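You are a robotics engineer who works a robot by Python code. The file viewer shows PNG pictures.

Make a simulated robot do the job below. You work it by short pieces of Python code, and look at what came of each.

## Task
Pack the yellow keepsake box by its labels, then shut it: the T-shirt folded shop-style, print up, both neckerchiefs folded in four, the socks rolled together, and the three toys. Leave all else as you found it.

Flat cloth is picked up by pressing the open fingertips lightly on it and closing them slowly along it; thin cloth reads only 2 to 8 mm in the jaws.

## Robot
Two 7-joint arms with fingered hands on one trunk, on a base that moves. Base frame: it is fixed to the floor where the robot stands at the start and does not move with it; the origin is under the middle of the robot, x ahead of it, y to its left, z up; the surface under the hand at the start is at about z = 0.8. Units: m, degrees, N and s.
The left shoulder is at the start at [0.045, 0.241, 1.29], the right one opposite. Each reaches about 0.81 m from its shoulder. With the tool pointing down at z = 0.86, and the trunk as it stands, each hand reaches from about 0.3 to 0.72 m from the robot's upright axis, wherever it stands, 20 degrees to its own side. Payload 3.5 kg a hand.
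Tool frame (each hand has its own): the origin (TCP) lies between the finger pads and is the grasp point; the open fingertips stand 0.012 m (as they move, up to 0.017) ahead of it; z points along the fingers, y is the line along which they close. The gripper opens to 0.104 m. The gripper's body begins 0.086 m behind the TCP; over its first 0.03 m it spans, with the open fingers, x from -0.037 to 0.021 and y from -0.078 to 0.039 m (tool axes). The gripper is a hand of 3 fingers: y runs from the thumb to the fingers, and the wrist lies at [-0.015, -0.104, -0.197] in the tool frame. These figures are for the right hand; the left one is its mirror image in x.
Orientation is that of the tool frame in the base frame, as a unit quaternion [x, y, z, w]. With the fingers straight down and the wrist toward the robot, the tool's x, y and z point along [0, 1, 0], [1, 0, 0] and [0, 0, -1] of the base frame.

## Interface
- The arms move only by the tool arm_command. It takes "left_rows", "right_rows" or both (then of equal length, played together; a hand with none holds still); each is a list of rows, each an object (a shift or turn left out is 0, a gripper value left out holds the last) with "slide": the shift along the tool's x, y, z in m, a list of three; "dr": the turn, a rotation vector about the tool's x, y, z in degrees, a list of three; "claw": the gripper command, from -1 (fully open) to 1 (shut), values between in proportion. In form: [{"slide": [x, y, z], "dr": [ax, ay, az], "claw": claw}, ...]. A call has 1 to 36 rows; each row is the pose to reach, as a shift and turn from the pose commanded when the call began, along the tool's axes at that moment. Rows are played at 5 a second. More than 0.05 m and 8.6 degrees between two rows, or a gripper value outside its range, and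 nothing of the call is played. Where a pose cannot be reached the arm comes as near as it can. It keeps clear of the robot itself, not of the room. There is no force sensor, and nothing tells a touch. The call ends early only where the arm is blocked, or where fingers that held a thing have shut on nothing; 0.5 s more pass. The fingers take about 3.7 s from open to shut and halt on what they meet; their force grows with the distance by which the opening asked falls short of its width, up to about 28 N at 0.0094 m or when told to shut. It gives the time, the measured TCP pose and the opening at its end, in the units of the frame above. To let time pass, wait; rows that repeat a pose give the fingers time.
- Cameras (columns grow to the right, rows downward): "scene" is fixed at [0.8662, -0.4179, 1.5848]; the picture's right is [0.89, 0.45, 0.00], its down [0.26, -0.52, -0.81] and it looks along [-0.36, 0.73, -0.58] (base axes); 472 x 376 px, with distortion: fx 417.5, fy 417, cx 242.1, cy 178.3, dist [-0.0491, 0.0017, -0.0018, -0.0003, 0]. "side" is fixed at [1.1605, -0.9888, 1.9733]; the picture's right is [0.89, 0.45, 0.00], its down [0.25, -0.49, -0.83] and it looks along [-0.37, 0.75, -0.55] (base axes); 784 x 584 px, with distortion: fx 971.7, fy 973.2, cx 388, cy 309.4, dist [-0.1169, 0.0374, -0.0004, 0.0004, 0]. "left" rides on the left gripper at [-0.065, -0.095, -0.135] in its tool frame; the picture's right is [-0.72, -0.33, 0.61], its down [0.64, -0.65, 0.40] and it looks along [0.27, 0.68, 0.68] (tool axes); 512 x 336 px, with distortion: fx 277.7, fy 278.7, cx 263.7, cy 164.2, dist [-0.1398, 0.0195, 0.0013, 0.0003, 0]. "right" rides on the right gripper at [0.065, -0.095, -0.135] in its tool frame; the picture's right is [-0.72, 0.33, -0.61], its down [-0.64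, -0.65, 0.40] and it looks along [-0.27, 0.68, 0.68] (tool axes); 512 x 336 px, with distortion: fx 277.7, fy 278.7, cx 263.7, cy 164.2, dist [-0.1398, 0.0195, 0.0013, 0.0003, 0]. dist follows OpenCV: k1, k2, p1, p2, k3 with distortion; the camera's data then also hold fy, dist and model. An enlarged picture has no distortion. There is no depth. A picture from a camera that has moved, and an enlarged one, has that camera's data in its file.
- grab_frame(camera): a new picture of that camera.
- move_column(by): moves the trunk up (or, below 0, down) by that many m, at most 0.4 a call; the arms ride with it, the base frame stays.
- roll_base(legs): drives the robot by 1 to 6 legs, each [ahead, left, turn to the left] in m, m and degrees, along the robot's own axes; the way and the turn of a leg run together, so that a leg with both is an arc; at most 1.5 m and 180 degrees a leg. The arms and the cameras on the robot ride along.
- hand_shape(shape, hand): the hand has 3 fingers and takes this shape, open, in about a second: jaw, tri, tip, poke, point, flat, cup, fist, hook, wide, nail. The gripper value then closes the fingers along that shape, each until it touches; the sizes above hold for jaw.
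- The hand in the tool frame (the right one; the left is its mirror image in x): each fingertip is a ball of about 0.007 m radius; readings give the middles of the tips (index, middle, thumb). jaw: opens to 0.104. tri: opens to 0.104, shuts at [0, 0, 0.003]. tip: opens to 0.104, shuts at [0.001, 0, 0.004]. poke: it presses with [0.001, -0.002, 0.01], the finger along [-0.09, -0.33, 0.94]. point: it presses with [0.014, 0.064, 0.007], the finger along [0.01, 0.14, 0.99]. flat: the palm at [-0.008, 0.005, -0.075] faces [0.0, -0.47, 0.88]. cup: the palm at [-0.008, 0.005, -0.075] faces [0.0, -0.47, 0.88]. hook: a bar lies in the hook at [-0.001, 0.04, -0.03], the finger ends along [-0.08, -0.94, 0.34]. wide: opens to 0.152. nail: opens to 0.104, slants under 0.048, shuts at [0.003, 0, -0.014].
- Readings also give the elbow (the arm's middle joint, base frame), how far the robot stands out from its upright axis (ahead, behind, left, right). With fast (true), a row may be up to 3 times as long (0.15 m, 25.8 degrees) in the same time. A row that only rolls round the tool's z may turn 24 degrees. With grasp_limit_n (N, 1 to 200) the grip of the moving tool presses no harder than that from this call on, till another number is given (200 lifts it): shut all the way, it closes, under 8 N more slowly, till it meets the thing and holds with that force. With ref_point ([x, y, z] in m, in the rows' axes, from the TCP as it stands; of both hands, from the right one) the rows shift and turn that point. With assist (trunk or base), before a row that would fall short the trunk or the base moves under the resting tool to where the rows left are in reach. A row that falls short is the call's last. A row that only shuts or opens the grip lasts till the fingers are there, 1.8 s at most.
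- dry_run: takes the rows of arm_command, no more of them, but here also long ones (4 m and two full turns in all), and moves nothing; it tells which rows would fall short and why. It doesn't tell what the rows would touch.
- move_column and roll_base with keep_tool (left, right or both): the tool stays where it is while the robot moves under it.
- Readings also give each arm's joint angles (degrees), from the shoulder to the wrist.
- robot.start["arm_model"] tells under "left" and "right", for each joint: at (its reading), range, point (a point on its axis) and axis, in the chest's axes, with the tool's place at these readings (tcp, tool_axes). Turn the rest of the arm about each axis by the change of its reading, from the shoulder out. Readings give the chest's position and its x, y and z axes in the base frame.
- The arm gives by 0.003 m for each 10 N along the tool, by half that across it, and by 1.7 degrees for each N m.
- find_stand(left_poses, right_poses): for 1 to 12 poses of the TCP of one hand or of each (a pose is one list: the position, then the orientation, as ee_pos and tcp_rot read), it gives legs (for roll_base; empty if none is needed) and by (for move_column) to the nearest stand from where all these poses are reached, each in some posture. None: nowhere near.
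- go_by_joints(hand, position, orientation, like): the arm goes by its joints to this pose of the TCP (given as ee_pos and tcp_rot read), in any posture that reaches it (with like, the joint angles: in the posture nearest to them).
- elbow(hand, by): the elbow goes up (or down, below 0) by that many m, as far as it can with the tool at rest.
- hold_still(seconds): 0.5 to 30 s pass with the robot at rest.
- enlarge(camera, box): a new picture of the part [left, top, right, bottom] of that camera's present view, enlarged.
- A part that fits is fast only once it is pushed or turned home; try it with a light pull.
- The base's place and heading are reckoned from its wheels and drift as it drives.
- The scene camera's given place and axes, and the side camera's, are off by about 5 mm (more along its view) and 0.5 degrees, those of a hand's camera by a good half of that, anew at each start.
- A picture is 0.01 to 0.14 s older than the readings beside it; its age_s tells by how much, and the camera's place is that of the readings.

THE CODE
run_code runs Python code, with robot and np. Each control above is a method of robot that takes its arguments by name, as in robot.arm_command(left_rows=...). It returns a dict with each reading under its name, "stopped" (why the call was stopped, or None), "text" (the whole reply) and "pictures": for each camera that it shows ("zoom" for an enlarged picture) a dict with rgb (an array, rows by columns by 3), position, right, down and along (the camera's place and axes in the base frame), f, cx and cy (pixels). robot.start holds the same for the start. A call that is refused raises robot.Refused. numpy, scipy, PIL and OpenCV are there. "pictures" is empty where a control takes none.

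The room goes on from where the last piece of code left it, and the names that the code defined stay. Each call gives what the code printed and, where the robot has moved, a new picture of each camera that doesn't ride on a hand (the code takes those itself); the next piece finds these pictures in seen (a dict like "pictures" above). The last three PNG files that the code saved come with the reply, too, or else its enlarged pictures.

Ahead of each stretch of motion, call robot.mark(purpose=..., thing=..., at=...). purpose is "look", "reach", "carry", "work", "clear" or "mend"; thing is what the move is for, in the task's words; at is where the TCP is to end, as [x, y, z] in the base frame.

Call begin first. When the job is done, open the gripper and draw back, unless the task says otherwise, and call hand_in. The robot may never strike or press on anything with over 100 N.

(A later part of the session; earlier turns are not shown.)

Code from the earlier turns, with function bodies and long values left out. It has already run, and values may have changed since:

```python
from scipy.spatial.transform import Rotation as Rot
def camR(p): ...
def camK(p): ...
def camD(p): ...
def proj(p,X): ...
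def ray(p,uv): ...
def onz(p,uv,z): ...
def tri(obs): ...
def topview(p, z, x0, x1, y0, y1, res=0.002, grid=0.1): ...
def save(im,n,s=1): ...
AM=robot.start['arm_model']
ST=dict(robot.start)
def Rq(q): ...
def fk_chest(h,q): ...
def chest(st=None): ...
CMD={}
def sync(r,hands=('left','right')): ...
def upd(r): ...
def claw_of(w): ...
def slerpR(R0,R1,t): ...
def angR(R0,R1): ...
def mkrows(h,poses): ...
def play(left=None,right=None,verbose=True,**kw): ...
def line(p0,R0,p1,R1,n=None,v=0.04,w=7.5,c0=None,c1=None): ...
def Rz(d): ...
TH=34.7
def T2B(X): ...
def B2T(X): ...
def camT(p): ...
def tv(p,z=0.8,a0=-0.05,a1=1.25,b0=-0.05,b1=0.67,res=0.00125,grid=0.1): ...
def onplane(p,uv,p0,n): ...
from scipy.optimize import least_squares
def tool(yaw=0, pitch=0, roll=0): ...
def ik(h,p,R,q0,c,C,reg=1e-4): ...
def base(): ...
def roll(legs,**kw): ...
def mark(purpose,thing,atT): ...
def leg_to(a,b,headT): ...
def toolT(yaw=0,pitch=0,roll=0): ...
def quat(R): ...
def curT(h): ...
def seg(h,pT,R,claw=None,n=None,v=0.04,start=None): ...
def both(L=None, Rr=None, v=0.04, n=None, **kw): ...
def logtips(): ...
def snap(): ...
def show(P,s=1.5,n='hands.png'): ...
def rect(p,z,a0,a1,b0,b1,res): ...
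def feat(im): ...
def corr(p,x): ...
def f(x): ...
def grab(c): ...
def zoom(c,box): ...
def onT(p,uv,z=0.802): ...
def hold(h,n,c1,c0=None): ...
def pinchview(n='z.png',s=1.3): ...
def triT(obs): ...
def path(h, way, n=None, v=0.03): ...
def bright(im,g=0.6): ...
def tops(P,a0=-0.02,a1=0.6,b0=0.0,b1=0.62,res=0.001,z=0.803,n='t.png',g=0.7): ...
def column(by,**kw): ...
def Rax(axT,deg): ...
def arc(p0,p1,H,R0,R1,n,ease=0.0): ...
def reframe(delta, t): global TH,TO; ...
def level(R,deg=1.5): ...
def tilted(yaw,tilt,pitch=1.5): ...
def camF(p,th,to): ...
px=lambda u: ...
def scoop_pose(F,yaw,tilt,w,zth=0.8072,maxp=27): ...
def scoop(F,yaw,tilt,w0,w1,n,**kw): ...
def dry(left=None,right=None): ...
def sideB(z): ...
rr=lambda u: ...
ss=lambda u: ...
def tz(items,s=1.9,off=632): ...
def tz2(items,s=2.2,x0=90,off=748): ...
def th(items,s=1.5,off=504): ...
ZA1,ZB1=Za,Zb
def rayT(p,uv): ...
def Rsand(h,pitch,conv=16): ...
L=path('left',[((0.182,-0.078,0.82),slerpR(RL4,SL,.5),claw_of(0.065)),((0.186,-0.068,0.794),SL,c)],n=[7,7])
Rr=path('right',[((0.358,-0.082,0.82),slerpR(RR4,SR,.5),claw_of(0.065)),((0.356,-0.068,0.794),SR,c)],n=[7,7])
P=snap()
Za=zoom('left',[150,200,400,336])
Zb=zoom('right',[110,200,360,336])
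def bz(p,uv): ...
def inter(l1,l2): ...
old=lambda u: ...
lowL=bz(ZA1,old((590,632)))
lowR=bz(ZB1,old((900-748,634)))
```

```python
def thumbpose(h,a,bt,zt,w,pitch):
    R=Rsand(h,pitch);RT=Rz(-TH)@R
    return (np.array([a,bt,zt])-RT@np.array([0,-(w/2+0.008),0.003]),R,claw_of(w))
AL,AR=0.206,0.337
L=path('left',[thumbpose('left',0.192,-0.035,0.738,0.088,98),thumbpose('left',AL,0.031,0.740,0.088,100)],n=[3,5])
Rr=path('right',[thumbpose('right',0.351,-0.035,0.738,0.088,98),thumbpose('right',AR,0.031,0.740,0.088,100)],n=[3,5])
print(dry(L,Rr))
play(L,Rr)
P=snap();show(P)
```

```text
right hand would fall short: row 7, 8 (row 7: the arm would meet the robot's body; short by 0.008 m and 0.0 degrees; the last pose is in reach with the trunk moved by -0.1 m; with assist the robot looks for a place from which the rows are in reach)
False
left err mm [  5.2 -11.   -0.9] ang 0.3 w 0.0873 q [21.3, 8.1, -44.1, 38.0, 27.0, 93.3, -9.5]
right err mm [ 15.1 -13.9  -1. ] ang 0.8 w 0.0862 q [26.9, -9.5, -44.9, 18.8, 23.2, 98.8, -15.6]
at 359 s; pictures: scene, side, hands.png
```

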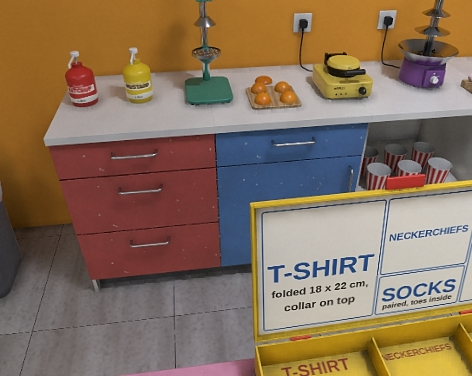

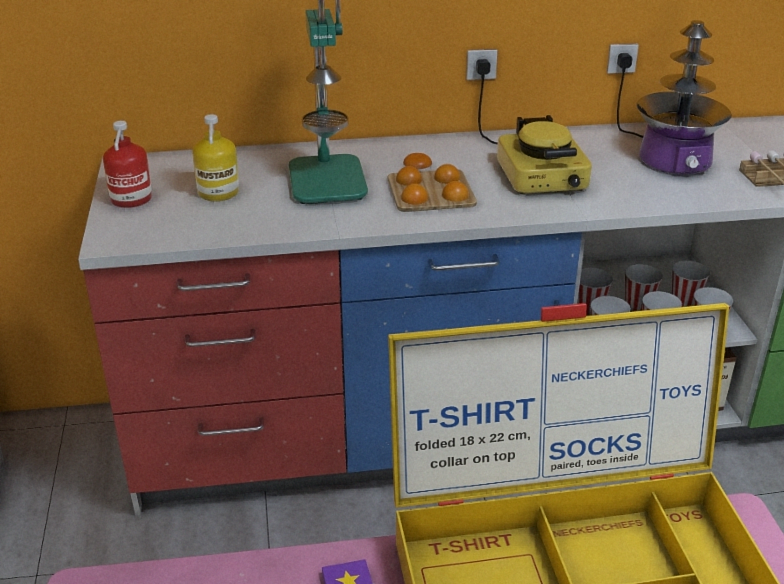

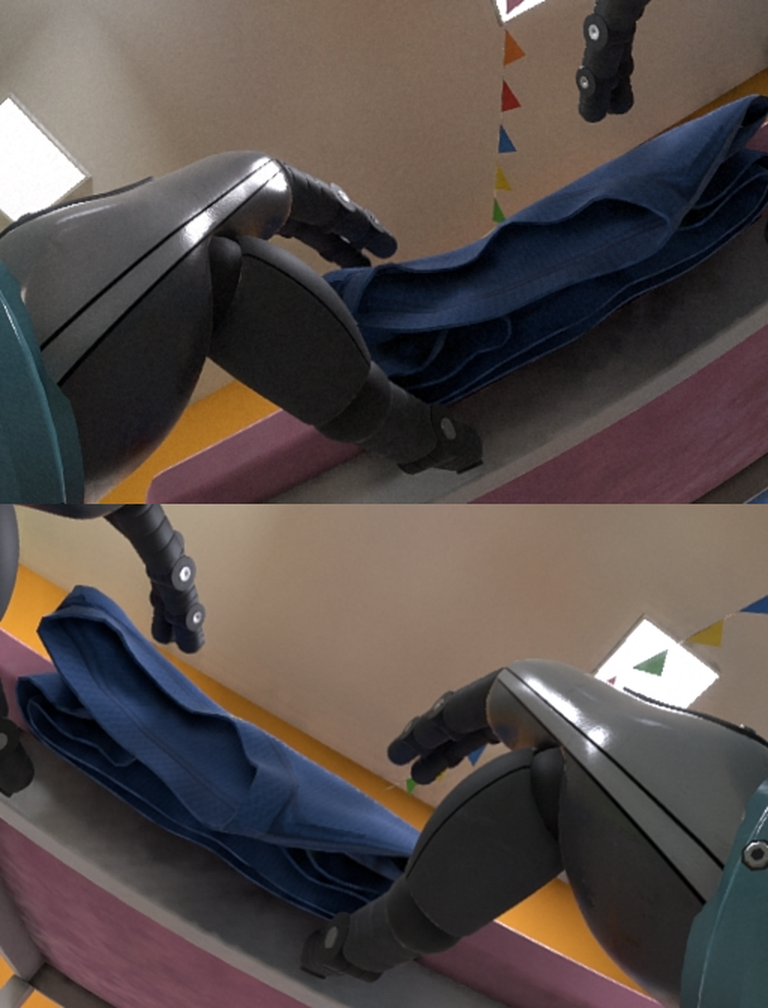

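```python
r=robot.grab_frame(camera='left')
print({k:v for k,v in ST.items() if k not in('pictures','arm_model')})
for h,tr in (('left',L),('right',Rr)):
    print(h,B2T(ST[h+'_ee_pos']),[B2T(t[0]).round(4) for t in tr[-3:]])
```

```text
{'stopped': None, 'text': "clock: 359.0\nleft_ee_pos: [0.7043, -0.6995, 0.7898]\nleft_tcp_rot: [-0.099, 0.639, 0.747, -0.15]\nleft_gripper_width: 0.0873\nleft_shape: jaw\nleft_fingertips: [[-0.0066, 0.0512, 0.0047], [0.0112, 0.0509, 0.0043], [0.0002, -0.0524, 0.0038]]\nleft_joint angles: [21.3, 8.1, -44.1, 38.0, 27.0, 93.3, -9.5]\nleft_elbow: [0.785, -1.041, 0.876]\nright_ee_pos: [0.8211, -0.6239, 0.7897]\nright_tcp_rot: [-0.301, 0.576, 0.688, -0.322]\nright_gripper_width: 0.0862\nright_shape: jaw\nright_fingertips: [[0.0063, 0.0513, 0.004], [-0.011, 0.0507, 0.0043], [0.0004, -0.052, 0.0037]]\nright_joint angles: [26.9, -9.5, -44.9, 18.8, 23.2, 98.8, -15.6]\nright_elbow: [1.119, -0.762, 0.893]\nright hand out of reach, approached as far as the arm can: row 7 (row 7: the arm would meet the robot's body; short by 0.008 m and 0.0 degrees)\nleft joints allow a turn about the tool's z of: [320.0, -180.0]\nright joints allow a turn about the tool's z of: [0.0, -290.0]\ntrunk travel left (down, up): [-0.263, 0.491]\nrobot x, y, heading: [1.0916, -1.0101, 126.6]\nstands out: [0.5, 0.24, 0.34, 0.3]\nchest position: [1.0582, -0.9677, 1.1699]\nchest axes: [[-0.5872, 0.7939, -0.1581], [-0.804, -0.5947, -0.0001], [-0.0941, 0.127, 0.9874]]", 'clock': 359.0, 'left_ee_pos': [0.7043, -0.6995, 0.7898], 'left_tcp_rot': [-0.099, 0.639, 0.747, -0.15], 'left_gripper_width': 0.0873, 'left_shape': 'jaw', 'left_fingertips': [[-0.0066, 0.0512, 0.0047], [0.0112, 0.0509, 0.0043], [0.0002, -0.0524, 0.0038]], 'left_joint angles': [21.3, 8.1, -44.1, 38.0, 27.0, 93.3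, -9.5], 'left_elbow': [0.785, -1.041, 0.876], 'right_ee_pos': [0.8211, -0.6239, 0.7897], 'right_tcp_rot': [-0.301, 0.576, 0.688, -0.322], 'right_gripper_width': 0.0862, 'right_shape': 'jaw', 'right_fingertips': [[0.0063, 0.0513, 0.004], [-0.011, 0.0507, 0.0043], [0.0004, -0.052, 0.0037]], 'right_joint angles': [26.9, -9.5, -44.9, 18.8, 23.2, 98.8, -15.6], 'right_elbow': [1.119, -0.762, 0.893], 'trunk travel left (down, up)': [-0.263, 0.491], 'robot x, y, heading': [1.0916, -1.0101, 126.6], 'stands out': [0.5, 0.24, 0.34, 0.3], 'chest position': [1.0582, -0.9677, 1.1699], 'chest axes': [[-0.5872, 0.7939, -0.1581], [-0.804, -0.5947, -0.0001], [-0.0941, 0.127, 0.9874]], "right joints allow a turn about the tool's z of": [0.0, -290.0], "left joints allow a turn about the tool's z of": [320.0, -180.0], 'stopped in row 7 (left hand)': 'the held thing left the tool; the commanded pose is now the measured one', 'cut short': 'leg 2', 'right hand out of reach, approached as far as the arm can': "row 7 (row 7: the arm would meet the robot's body; short by 0.008 m and 0.0 degrees)"}
left [0.2029 0.0072 0.7898] [array([ 0.1996, -0.0066,  0.7901]), array([0.2024, 0.0063, 0.7904]), array([0.2052, 0.0191, 0.7907])]
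right [ 0.3418 -0.001   0.7897] [array([ 0.3434, -0.0066,  0.7901]), array([0.3406, 0.0063, 0.7904]), array([0.3378, 0.0191, 0.7907])]
at 359 s; pictures: none, as the robot has not moved
```

```python
sync(ST)
column(-0.09,keep_tool='both')
print(curT('left'),curT('right'),ST['left_joint angles'],ST['right_joint angles'])
def sandw(h,a):
    return path(h,[thumbpose(h,a,0.031,0.741,0.086,100),thumbpose(h,a,0.029,0.755,0.074,100),thumbpose(h,a,0.019,0.761,0.066,100),thumbpose(h,a,0.010,0.768,0.058,99)],n=[2,3,2,2])
L=sandw('left',AL);Rr=sandw('right',AR)
print(dry(L,Rr))
```

```text
stopped None chest [ 0.3293 -0.3849  1.0797] [-0.5757  0.7783 -0.2506] [-0.173, 0.581] [0.51, 0.24, 0.41, 0.32]
[0.2022 0.0081 0.7899] [ 0.3426 -0.0007  0.79  ] [11.4, 22.3, -40.4, 84.2, 29.4, 70.3, -21.8] [11.8, 6.0, -42.4, 77.7, 20.3, 67.4, -27.8]
True
at 361 s; pictures: scene, side
```

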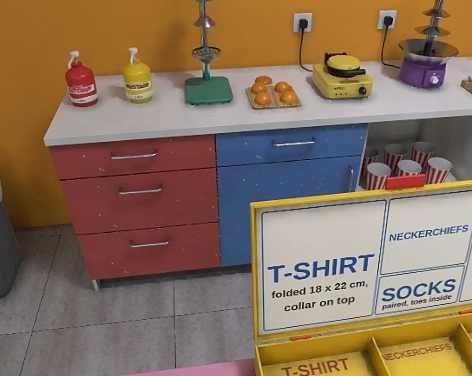

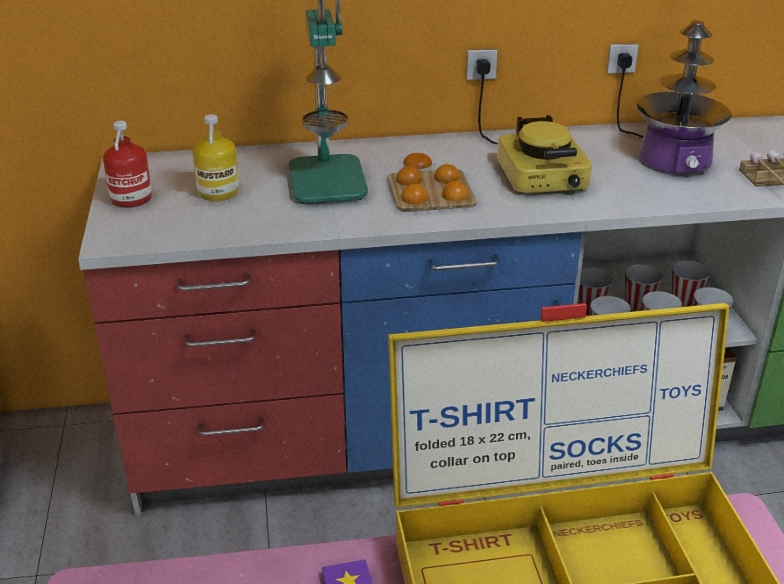

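```python
play(L,Rr)
P=snap();show(P)
Za=zoom('left',[170,150,400,320]);Zb=zoom('right',[112,150,342,320])
save(bright(np.vstack([Za['rgb'],Zb['rgb']]),0.45),'z.png',1.7)
```

```text
left err mm [ 0.2  0.  -0.4] ang 0.1 w 0.0577 q [9.4, 23.1, -39.7, 89.1, 29.7, 67.4, -23.5]
right err mm [-0.1  0.5 -0.6] ang 0.2 w 0.057 q [11.5, 5.7, -42.0, 80.6, 20.1, 64.6, -28.6]
at 364 s; pictures: scene, side, hands.png, z.png
```

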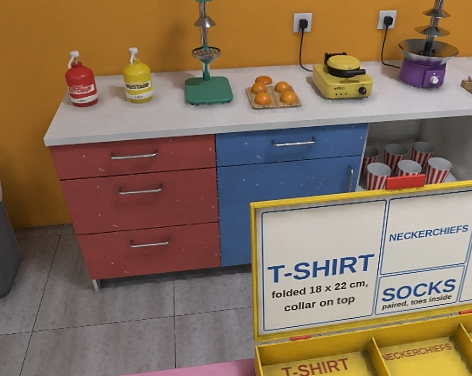

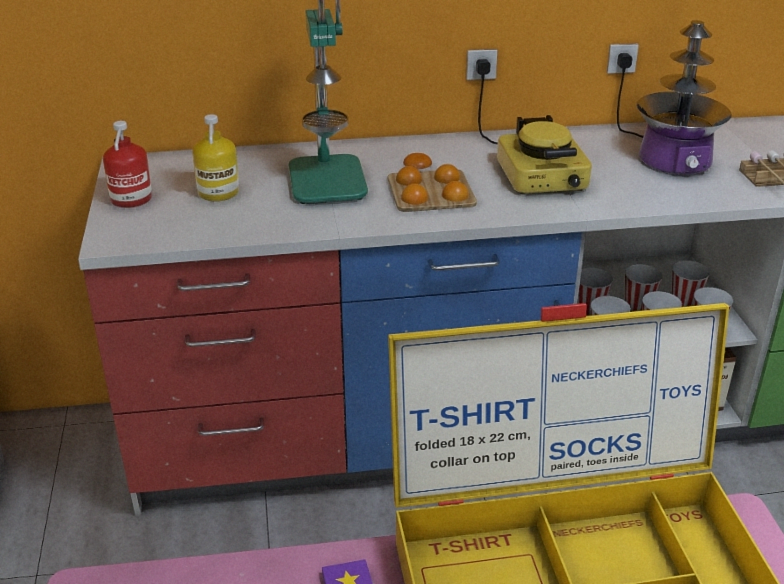

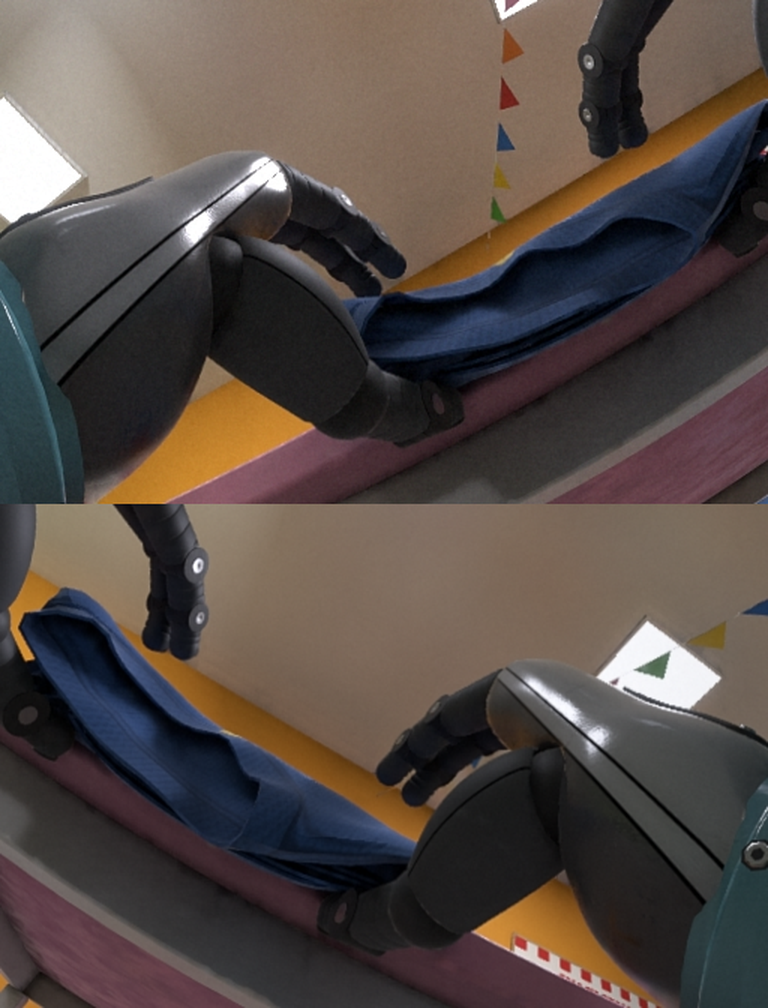

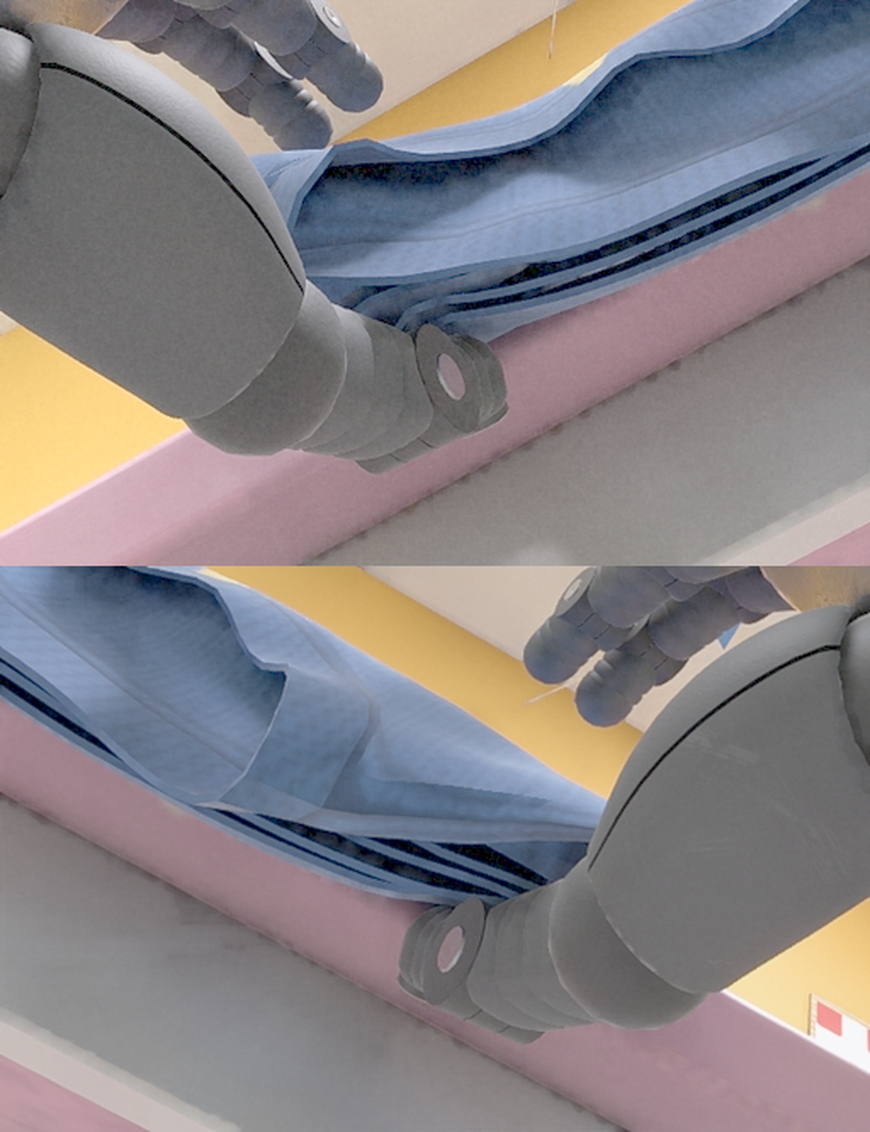

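```python
def sandw2(h,a):
    t=path(h,[thumbpose(h,a,0.0105,0.790,0.036,94),thumbpose(h,a,0.0105,0.796,0.012,90)],n=[5,5])
    return t+[(t[-1][0],t[-1][1],1.0)]*2
L=sandw2('left',AL);Rr=sandw2('right',AR)
if dry(L,Rr): play(L,Rr,grasp_limit_n=10)
logtips()
P=snap();show(P)
Za=zoom('left',[170,130,400,300]);Zb=zoom('right',[112,130,342,300])
save(bright(np.vstack([Za['rgb'],Zb['rgb']]),0.45),'z.png',1.7)
```

```text
left err mm [ 0.3 -0.1 -0.9] ang 0.1 w 0.0129 q [5.0, 24.8, -36.7, 99.6, 35.6, 54.1, -26.9]
right err mm [-0.  -0.3 -0.4] ang 0.3 w 0.0115 q [6.6, 5.9, -39.7, 91.4, 24.4, 50.8, -31.4]
left 1.0 0.0129 [[-0.0066, 0.0112, 0.0027], [0.0116, 0.0132, 0.0032], [-0.0017, -0.0097, 0.0013]]
right 1.0 0.0115 [[0.006, 0.0092, 0.003], [-0.0114, 0.0107, 0.0039], [-0.0001, -0.011, 0.0017]]
at 367 s; pictures: scene, side, hands.png, z.png
```

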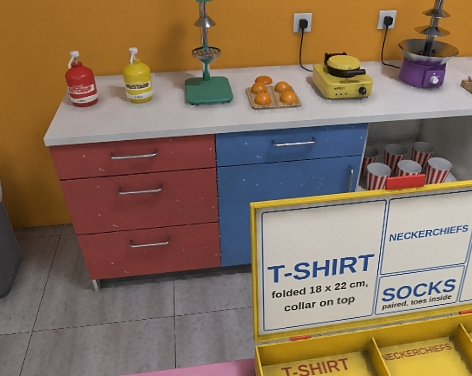

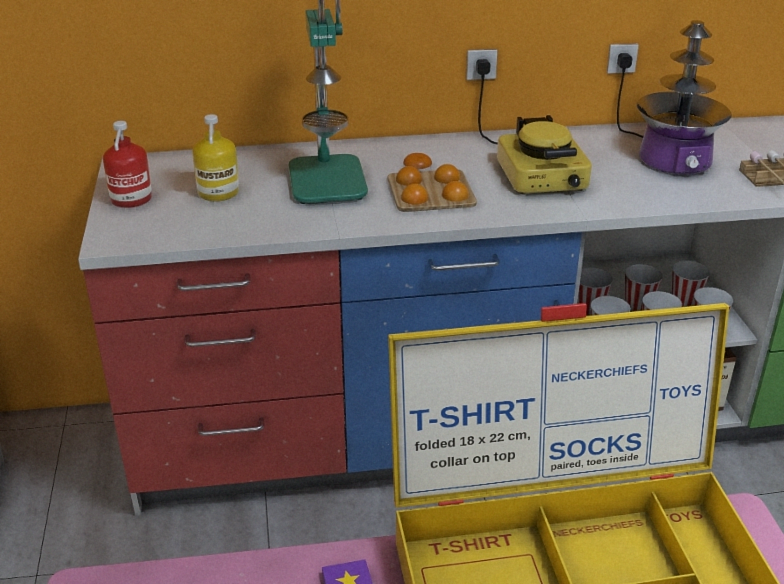

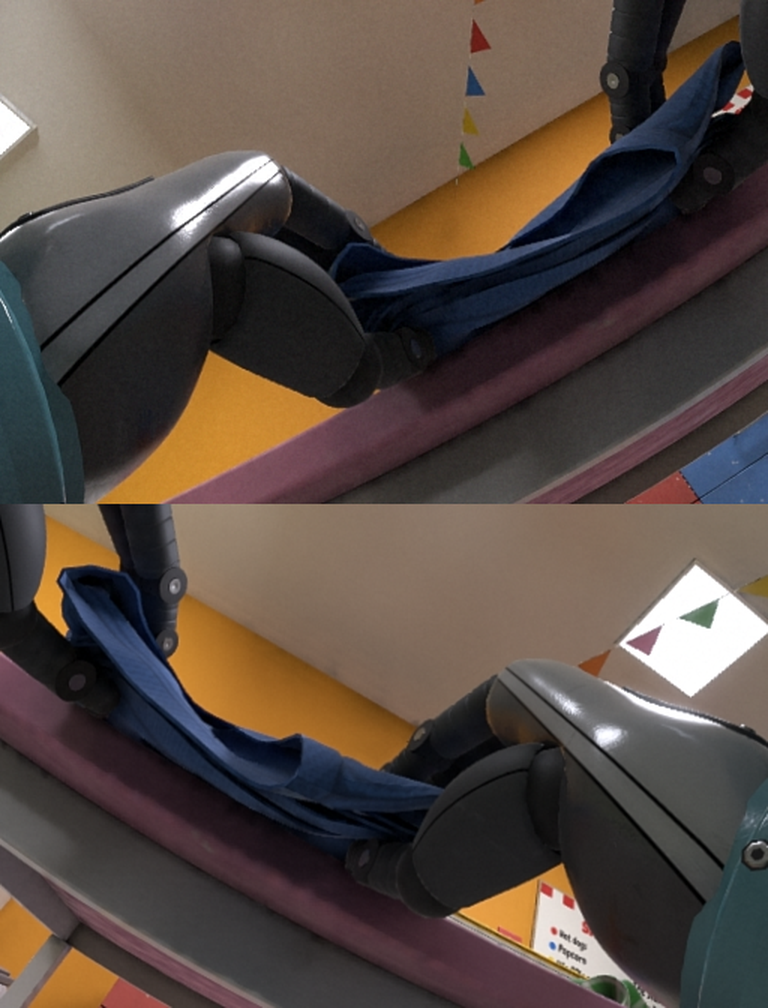

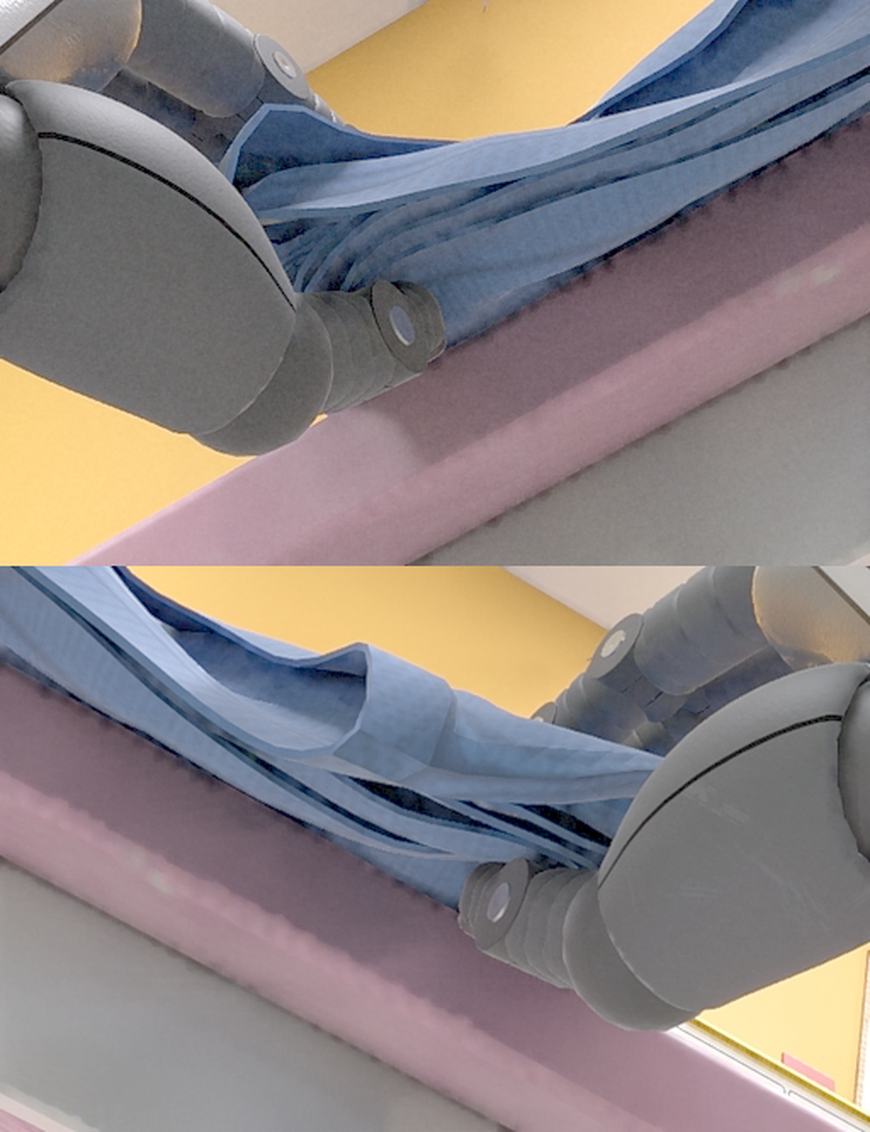

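```python
def lift(h,a):
    return path(h,[((a,0.012,0.84),Rsand(h,82)),((a,0.04,0.90),Rsand(h,60)),((a,0.095,0.96),Rsand(h,38)),((a,0.12,1.0),Rsand(h,25))],n=[3,4,4,4])
print(curT('left'),curT('right'))
L=lift('left',0.205);Rr=lift('right',0.338)
if dry(L,Rr):
    mark('carry','folded T-shirt',(0.612,0.43,0.84))
    play(L,Rr)
P=snap();show(P)
```

```text
[0.2052 0.0076 0.81  ] [0.3378 0.0076 0.81  ]
right hand would fall short: row 14, 15 (row 14: the arm would meet the robot's body; short by 0.007 m and 2.0 degrees; another posture of the arm reaches the last pose; with assist the robot looks for a place from which the rows are in reach)
at 367 s; pictures: scene, side, hands.png
```

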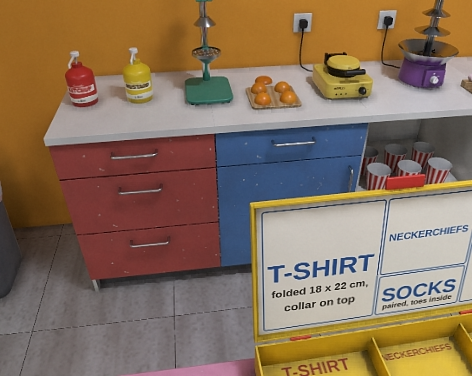

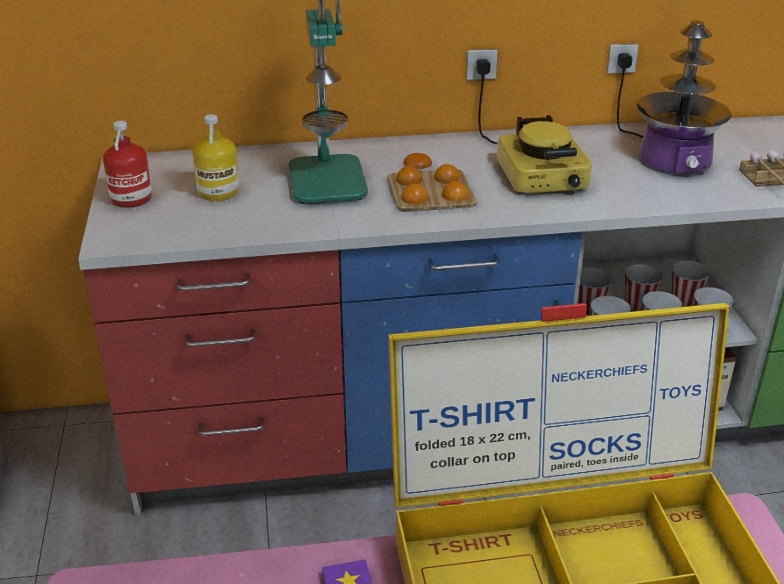

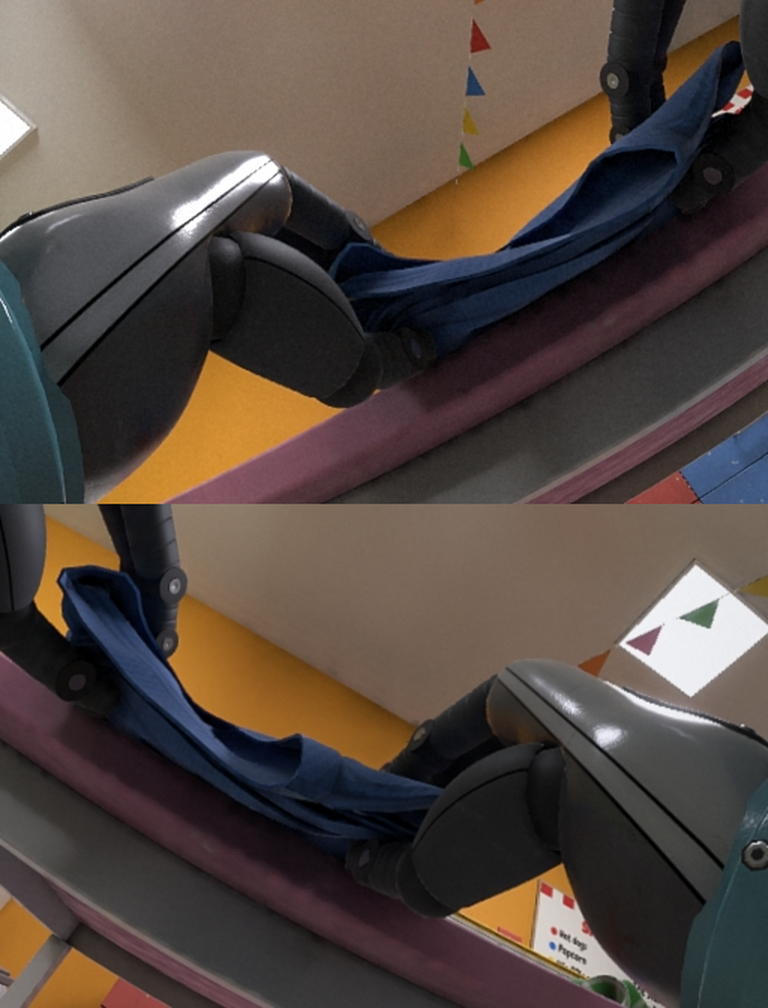

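```python
def lift(h,a):
    return path(h,[((a,0.012,0.84),Rsand(h,82)),((a,0.04,0.90),Rsand(h,60)),((a,0.11,0.965),Rsand(h,40))],n=[3,4,5])
L=lift('left',0.205);Rr=lift('right',0.338)
if dry(L,Rr):
    mark('carry','folded T-shirt',(0.612,0.43,0.84))
    play(L,Rr)
P=snap();show(P)
```

```text
left err mm [ 0.5 -0.1 -0.4] ang 0.1 w 0.0096 q [39.0, 13.0, -18.7, 133.5, 4.7, -74.4, 29.6]
right err mm [-0.2  0.1 -0.2] ang 0.2 w 0.0078 q [41.1, -5.1, -32.5, 124.4, 163.5, 75.4, -149.3]
at 373 s; pictures: scene, side, hands.png
```

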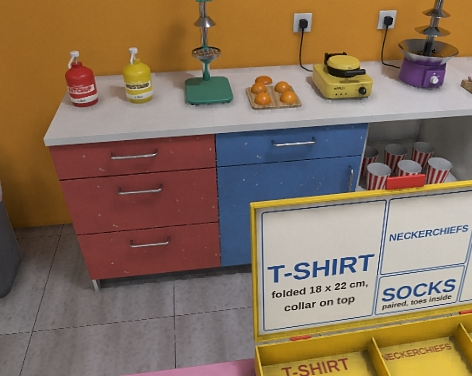

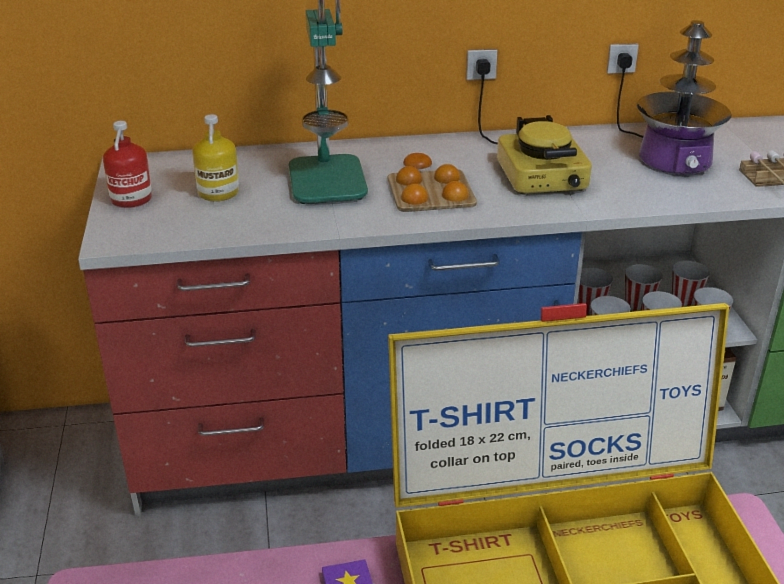

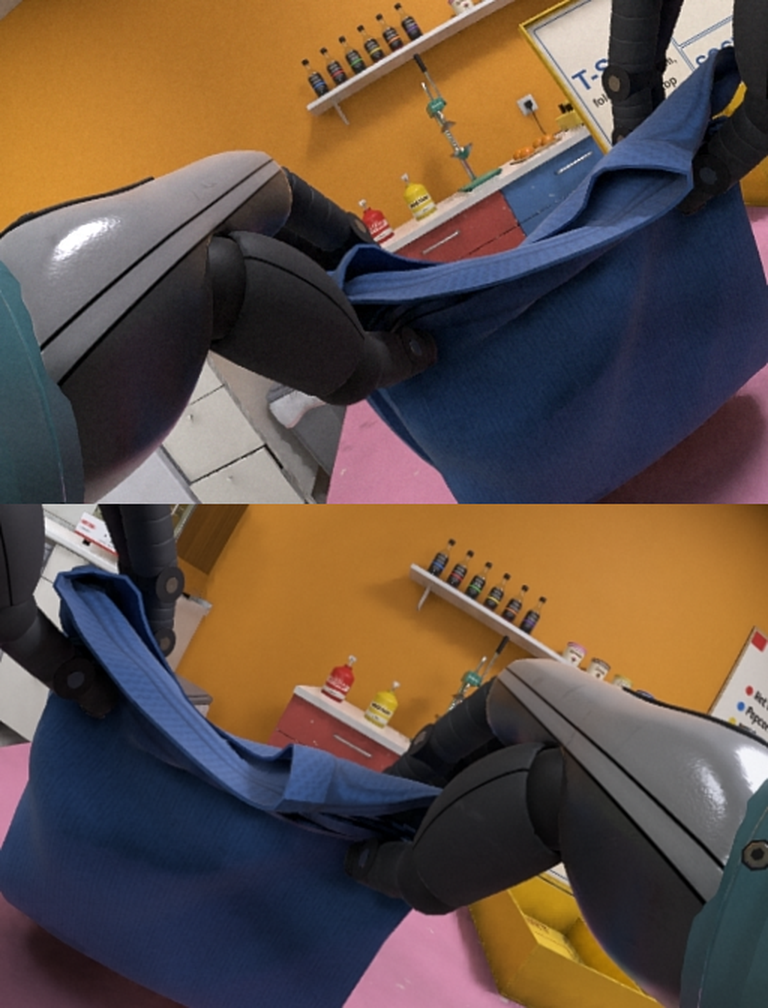

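```python
r=robot.hold_still(seconds=0.5) if False else None
Za=zoom('left',[200,150,360,270]);Zb=zoom('right',[170,150,330,270])
save(bright(np.vstack([Za['rgb'],Zb['rgb']]),0.42),'z.png',1.7)
logtips()
print(B2T(ST['right_elbow']),B2T(ST['left_elbow']),B2T(ST['chest position']))
# bottom of the packet
print(triT([(P['left'],np.array((765,365))/1.5),(P['right'],np.array((335,1008-504))/1.5)]))
for c,u in(('left',(690,435)),('right',(130,965-504))):
    print(c,B2T(onplane(P[c],np.array([u])/1.5,T2B((0,0.125,0)),Rz(TH)@np.array([0,1,0.]))[0]))
```

```text
left 1.0 0.0096 [[-0.0059, 0.0101, 0.0036], [0.0113, 0.0098, 0.003], [-0.0009, -0.0099, 0.0019]]
right 1.0 0.0078 [[0.0057, 0.0083, 0.0042], [-0.0116, 0.0093, 0.0031], [-0.0005, -0.0123, 0.0028]]
[ 0.5273 -0.2094  0.817 ] [ 0.0296 -0.2197  0.816 ] [ 0.3292 -0.3848  1.079 ]
(array([0.3744, 0.1524, 0.8283]), array([0.0113, 0.0113]))
left [0.3028 0.125  0.8292]
right [0.2627 0.125  0.8244]
at 374 s; pictures: z.png
```

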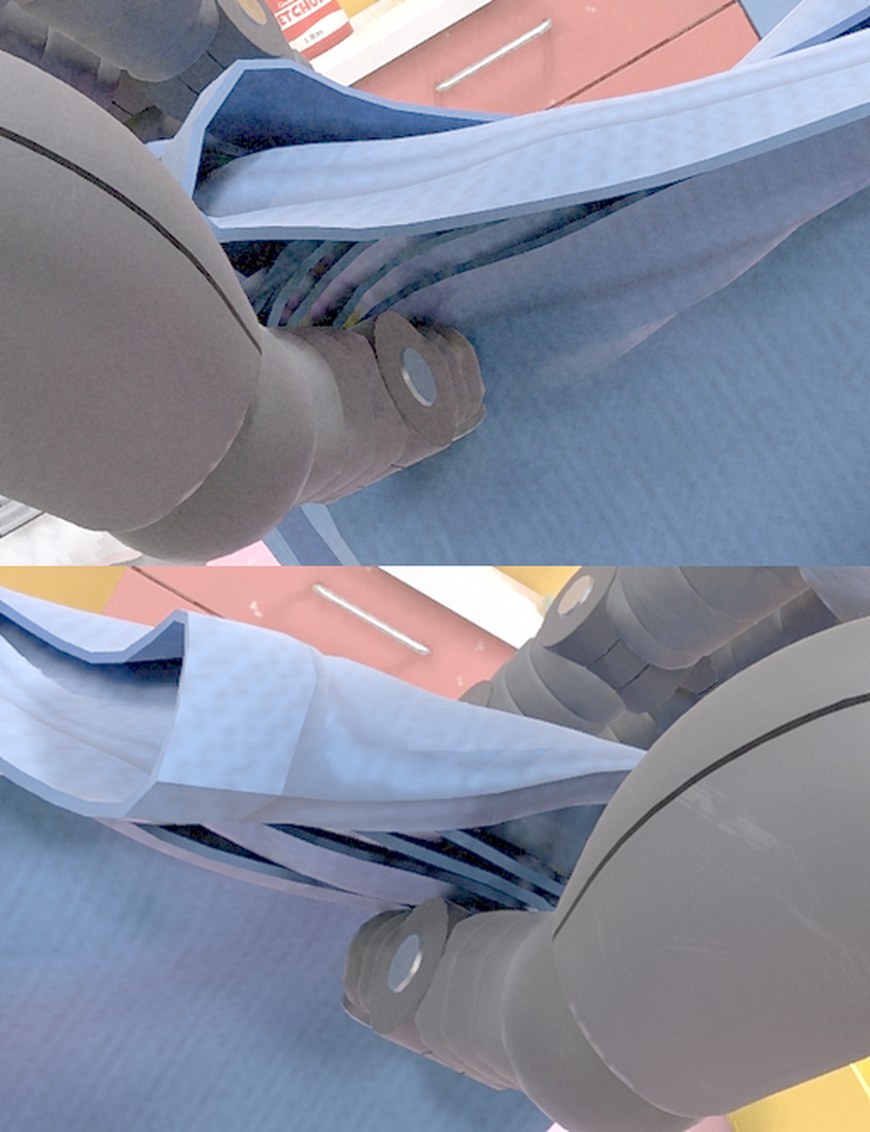

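```python
column(0.10)
print(curT('left'),curT('right'),ST['left_joint angles'],ST['right_joint angles'],ST['left_gripper_width'],ST['right_gripper_width'])
bT=B2T(base()[0]);print(bT)
def layin(h,a,d=(0,0)):
    d=np.array([d[0],d[1],0])
    return path(h,[(np.array((a,0.56,1.06))-d,Rsand(h,35)),(np.array((a,0.565,0.965))-d,Rsand(h,30)),(np.array((a,0.50,0.90))-d,Rsand(h,28)),(np.array((a,0.43,0.84))-d,Rsand(h,20))],n=[7,4,4,4])
for ba in (0.68,0.70):
  for bb in (-0.226,-0.26):
    d=(ba-bT[0],bb-bT[1]);print(ba,bb,dry(layin('left',0.612,d),layin('right',0.745,d)))
```

```text
stopped None chest [ 0.3293 -0.4114  1.1506] [-0.5853  0.7914 -0.1766] [-0.245, 0.509] [0.61, 0.24, 0.36, 0.3]
[0.2053 0.1095 1.0351] [0.3378 0.1106 1.035 ] [37.2, 13.1, -18.8, 127.5, 5.6, -70.8, 29.5] [34.8, -13.0, -25.2, 118.8, 163.7, 68.9, -159.0] 0.0096 0.0078
[ 0.3311 -0.4723  0.    ]
right hand would fall short: row 1, 2, 3, 4, 5, 6, 7, 8, 9, 10, 11, 12, 13, 14, 15, 16, 17, 18, 19 (row 1: the arm would meet the robot's body; short by 0.029 m and 1.0 degrees; another posture of the arm reaches the last pose; with assist the robot looks for a place from which the rows are in reach)
0.68 -0.226 False
right hand would fall short: row 1, 2, 3, 4, 5, 6, 7, 8, 9, 10, 11, 12, 13, 14, 15, 16, 17, 18, 19 (row 1: the arm would meet the robot's body; short by 0.034 m and 1.0 degrees; another posture of the arm reaches the last pose; with assist the robot looks for a place from which the rows are in reach)
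0.68 -0.26 False
right hand would fall short: row 1, 2, 3, 4, 5, 6, 7, 8, 9, 10, 11, 12, 13, 14, 15, 16, 17, 18, 19 (row 1: the arm would meet the robot's body; short by 0.028 m and 1.0 degrees; another posture of the arm reaches the last pose; with assist the robot looks for a place from which the rows are in reach)
0.7 -0.226 False
right hand would fall short: row 1, 2, 3, 4, 5, 6, 7, 8, 9, 10, 11, 12, 13, 14, 15, 16, 17, 18, 19 (row 1: the arm would meet the robot's body; short by 0.033 m and 1.0 degrees; another posture of the arm reaches the last pose; with assist the robot looks for a place from which the rows are in reach)
0.7 -0.26 False
at 376 s; pictures: scene, side
```

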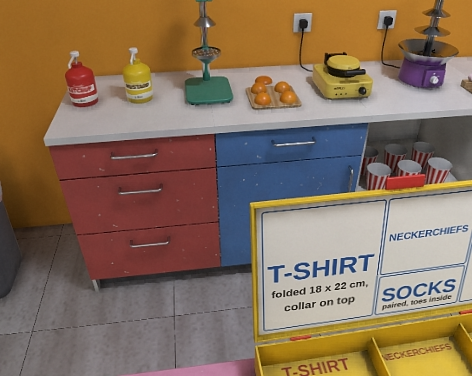

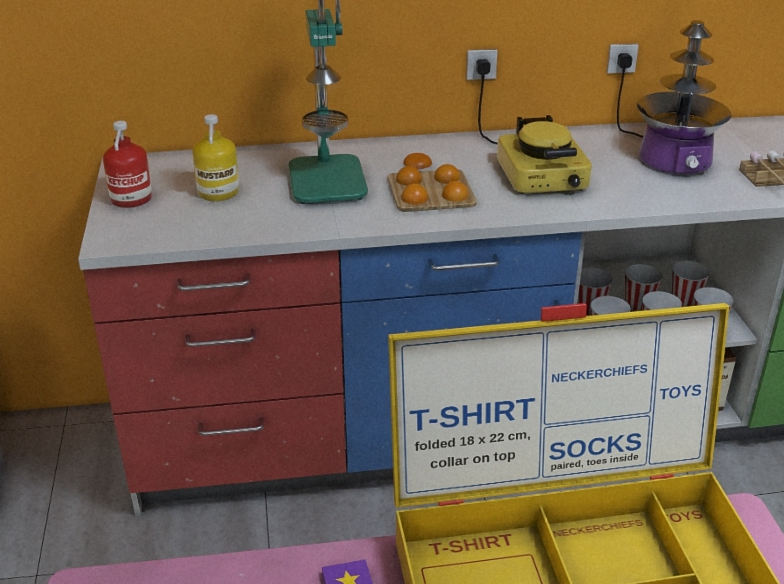

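```python
c=np.array(ST['chest position']);C=np.array(ST['chest axes']).T
print(B2T(ST['right_elbow']))
def family(h,pT,R,branch,c=c,C=C):
    out=[]
    for q3 in range(-100,21,15):
        lo,hi=np.array(AM[h]['range']).T
        pc=C.T@(T2B(pT)-c);Rc=C.T@R
        def f(x):
            q=np.r_[x[:2],q3,x[2:]];pp,RR,_,_=fk_chest(h,q)
            return np.r_[pp-pc,0.2*Rot.from_matrix(Rc.T@RR).as_rotvec()]
        s=least_squares(f,[50,15,90,30,-50,20],max_nfev=80)
        if np.linalg.norm(s.fun)>1e-3: continue
        q=np.r_[s.x[:2],q3,s.x[2:]];q=(q+180)%360-180
        if q[5]*branch<0: q[4]+=180;q[5]*=-1;q[6]+=180;q=(q+180)%360-180
        o=fk_chest(h,q);out.append((q.round(0),B2T(c+C@np.array(o[2])).round(2) if np.ndim(o[2])==1 else None))
    return out
for q,e in family('right',curT('right'),CMD['right'][1],1): print(q,e)
```

```text
[ 0.4901 -0.2466  0.893 ]
[ 102.   27. -100.  119. -173.   77.  -71.] None
[  88.   28.  -85.  119. -177.   78.  -85.] None
[ 74.  25. -70. 119. 179.  79. -99.] None
[  60.   18.  -55.  119.  174.   78. -115.] None
[  47.    6.  -40.  119.  169.   75. -134.] None
[  35.  -13.  -25.  119.  164.   69. -159.] None
[ 25. -40. -10. 119. 162.  60. 169.] None
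[ 24. -64.   5. 119. 166.  52. 139.] None
[ 31. -75.  20. 119. 169.  49. 123.] None
at 376 s; pictures: none, as the robot has not moved
```

```python
def fam(h,pT,R,branch,q3s=(-85,-65,-45,-30),c=c,C=C):
    out=[]
    pc=C.T@(T2B(pT)-c);Rc=C.T@R
    for q3 in q3s:
        def f(x):
            q=np.r_[x[:2],q3,x[2:]];pp,RR,_,_=fk_chest(h,q)
            return np.r_[pp-pc,0.2*Rot.from_matrix(Rc.T@RR).as_rotvec()]
        s=least_squares(f,[50,15,90,30,-50,20],max_nfev=80)
        if np.linalg.norm(s.fun)>1e-3: out.append('-');continue
        q=np.r_[s.x[:2],q3,s.x[2:]];q=(q+180)%360-180
        if q[5]*branch<0: q[4]+=180;q[5]*=-1;q[6]+=180;q=(q+180)%360-180
        e=B2T(c+C@fk_chest(h,q)[2][3])
        out.append('j2 %d j5 %d j6 %d j7 %d ez %.2f'%(q[1],q[4]%360,q[5],q[6],e[2]))
    return out
for da in (0.05,0.12,0.2):
  for nm,b,z,pit in (('now',0.582,1.04,40),('over',0.786,1.05,40),('touch',0.79,0.96,30),('lay',0.656,0.84,20)):
    print(da,nm,fam('right',(bT[0]+da,bT[1]+b,z),Rsand('right',pit),1))
```

```text
0.05 now ['j2 36 j5 185 j6 74 j7 -84 ez 1.10', 'j2 32 j5 182 j6 75 j7 -101 ez 1.03', 'j2 21 j5 177 j6 75 j7 -122 ez 0.95', 'j2 6 j5 173 j6 74 j7 -143 ez 0.90']
0.05 over ['j2 17 j5 195 j6 36 j7 -95 ez 1.12', 'j2 15 j5 193 j6 38 j7 -113 ez 1.08', 'j2 9 j5 189 j6 41 j7 -131 ez 1.04', 'j2 2 j5 185 j6 42 j7 -145 ez 1.02']
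0.05 touch ['j2 12 j5 205 j6 31 j7 -104 ez 1.09', 'j2 10 j5 201 j6 34 j7 -120 ez 1.06', 'j2 5 j5 195 j6 37 j7 -136 ez 1.03', 'j2 0 j5 189 j6 39 j7 -148 ez 1.01']
0.05 lay ['j2 26 j5 192 j6 48 j7 -90 ez 1.03', 'j2 23 j5 190 j6 51 j7 -108 ez 0.98', 'j2 15 j5 186 j6 53 j7 -126 ez 0.93', 'j2 5 j5 182 j6 54 j7 -142 ez 0.90']
0.12 now ['j2 50 j5 186 j6 64 j7 -84 ez 1.11', 'j2 47 j5 187 j6 66 j7 -98 ez 1.05', 'j2 39 j5 187 j6 68 j7 -115 ez 0.99', 'j2 27 j5 186 j6 70 j7 -132 ez 0.93']
0.12 over ['j2 27 j5 198 j6 31 j7 -98 ez 1.12', 'j2 25 j5 199 j6 34 j7 -117 ez 1.08', 'j2 19 j5 198 j6 38 j7 -135 ez 1.04', 'j2 12 j5 196 j6 41 j7 -149 ez 1.01']
0.12 touch ['j2 22 j5 210 j6 27 j7 -109 ez 1.09', 'j2 20 j5 209 j6 32 j7 -126 ez 1.06', 'j2 15 j5 205 j6 36 j7 -142 ez 1.03', 'j2 9 j5 200 j6 39 j7 -154 ez 1.01']
0.12 lay ['j2 36 j5 194 j6 42 j7 -93 ez 1.04', 'j2 33 j5 195 j6 45 j7 -109 ez 0.99', 'j2 26 j5 195 j6 49 j7 -128 ez 0.94', 'j2 17 j5 193 j6 52 j7 -143 ez 0.91']
0.2 now ['j2 66 j5 188 j6 50 j7 -86 ez 1.12', 'j2 64 j5 191 j6 51 j7 -96 ez 1.09', 'j2 58 j5 194 j6 53 j7 -108 ez 1.04', 'j2 50 j5 197 j6 57 j7 -122 ez 0.99']
0.2 over ['j2 37 j5 206 j6 23 j7 -106 ez 1.13', 'j2 34 j5 211 j6 28 j7 -126 ez 1.09', 'j2 29 j5 212 j6 33 j7 -144 ez 1.05', 'j2 22 j5 210 j6 38 j7 -157 ez 1.02']
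0.2 touch ['j2 31 j5 223 j6 20 j7 -122 ez 1.10', 'j2 29 j5 222 j6 27 j7 -138 ez 1.06', 'j2 24 j5 219 j6 33 j7 -152 ez 1.03', 'j2 18 j5 215 j6 38 j7 -163 ez 1.01']
0.2 lay ['j2 47 j5 199 j6 32 j7 -97 ez 1.05', 'j2 44 j5 203 j6 36 j7 -114 ez 1.01', 'j2 38 j5 206 j6 41 j7 -131 ez 0.97', 'j2 30 j5 206 j6 46 j7 -145 ez 0.93']
at 376 s; pictures: none, as the robot has not moved
```

```python
def dryq(left,right):
    tr={'left':left,'right':right}
    r=robot.dry_run(**{h+'_rows':mkrows(h,t) for h,t in tr.items()})
    return [l for l in r['text'].split('\n') if 'fingertips' not in l]
def reach_in(h,a,d,p1,b1,z1,conv1,n2=6):
    d=np.array([d[0],d[1],0]);a0=curT(h)[0];a1=a-d[0]
    b0=curT(h)[1]
    return path(h,[((a0+0.6*(a1-a0),b0+b1,z1),Rsand(h,p1,conv1)),(np.array((a,0.56,1.06))-d,Rsand(h,40)),(np.array((a,0.565,0.965))-d,Rsand(h,30)),(np.array((a,0.50,0.90))-d,Rsand(h,28)),(np.array((a,0.43,0.84))-d,Rsand(h,20))],n=[8,n2+2,4,4,4])
for ba in (0.68,0.62):
  d=(ba-bT[0],-0.24-bT[1])
  for p1 in (75,90):
    for b1 in (0.05,0.15):
      for conv1 in (16,24):
        t=dryq(reach_in('left',0.612,d,p1,b1,1.04,conv1),reach_in('right',0.745,d,p1,b1,1.04,conv1))
        print(ba,p1,b1,conv1,[x[:110] for x in t][:2])
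```

```text
0.68 75 0.05 16 ['right hand would fall short: row 13, 14, 15, 16, 17, 18, 19, 20, 21, 22, 23, 24, 25, 26, 27, 28 (row 13: joint']
0.68 75 0.05 24 ['right hand would fall short: row 1, 2, 3, 4, 5, 6, 7, 8, 9, 10, 11, 12, 13, 14, 15, 16, 17, 18, 19, 20, 21, 22']
0.68 75 0.15 16 ['right hand would fall short: row 14, 15, 16, 17, 18, 19, 20, 21, 22, 23, 24, 25, 26, 27, 28 (row 14: joint 5 a']
0.68 75 0.15 24 ['right hand would fall short: row 1, 2, 3, 4, 5, 6, 7, 8, 9, 10, 11, 12, 13, 14, 15, 16, 17, 18, 19, 20, 21, 22']
0.68 90 0.05 16 ['right hand would fall short: row 7, 14, 15, 16, 17, 18, 19, 20, 21, 22, 23, 24, 25, 26, 27, 28 (row 7: the arm']
0.68 90 0.05 24 ['right hand would fall short: row 1, 2, 14, 15, 16, 17, 18, 19, 20, 21, 22, 23, 24, 25, 26, 27, 28 (row 1: the ']
0.68 90 0.15 16 ['right hand would fall short: row 14, 15, 16, 17, 18, 19, 20, 21, 22, 23, 24, 25, 26, 27, 28 (row 14: joint 5 a']
0.68 90 0.15 24 ['right hand would fall short: row 1, 2, 3, 4, 5, 6, 7, 8, 9, 10, 11, 12, 13, 14, 15, 16, 17, 18, 19, 20, 21, 22']
0.62 75 0.05 16 ['right hand would fall short: row 1, 13, 14, 15, 16, 17, 18, 19, 20, 21, 22, 23, 24, 25, 26, 27, 28 (row 1: the']
0.62 75 0.05 24 ['right hand would fall short: row 1, 2, 3, 4, 5, 6, 7, 8, 9, 10, 11, 12, 13, 14, 15, 16, 17, 18, 19, 20, 21, 22']
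0.62 75 0.15 16 ['right hand would fall short: row 1, 2, 3, 4, 5, 6, 7, 8, 9, 10, 11, 12, 13, 14, 15, 16, 17, 18, 19, 20, 21, 22']
0.62 75 0.15 24 ['right hand would fall short: row 1, 2, 3, 4, 5, 6, 7, 8, 9, 10, 11, 12, 13, 14, 15, 16, 17, 18, 19, 20, 21, 22']
0.62 90 0.05 16 ['right hand would fall short: row 14, 15, 16, 17, 18, 19, 20, 21, 22, 23, 24, 25, 26, 27, 28 (row 14: joint 5 a']
0.62 90 0.05 24 ['right hand would fall short: row 1, 2, 3, 4, 5, 6, 7, 8, 9, 10, 11, 12, 13, 14, 15, 16, 17, 18, 19, 20, 21, 22']
0.62 90 0.15 16 ['right hand would fall short: row 1, 14, 15, 16, 17, 18, 19, 20, 21, 22, 23, 24, 25, 26, 27, 28 (row 1: the arm']
0.62 90 0.15 24 ['right hand would fall short: row 1, 2, 3, 4, 5, 6, 7, 8, 9, 10, 11, 12, 13, 14, 15, 16, 17, 18, 19, 20, 21, 22']
at 376 s; pictures: scene, side
```

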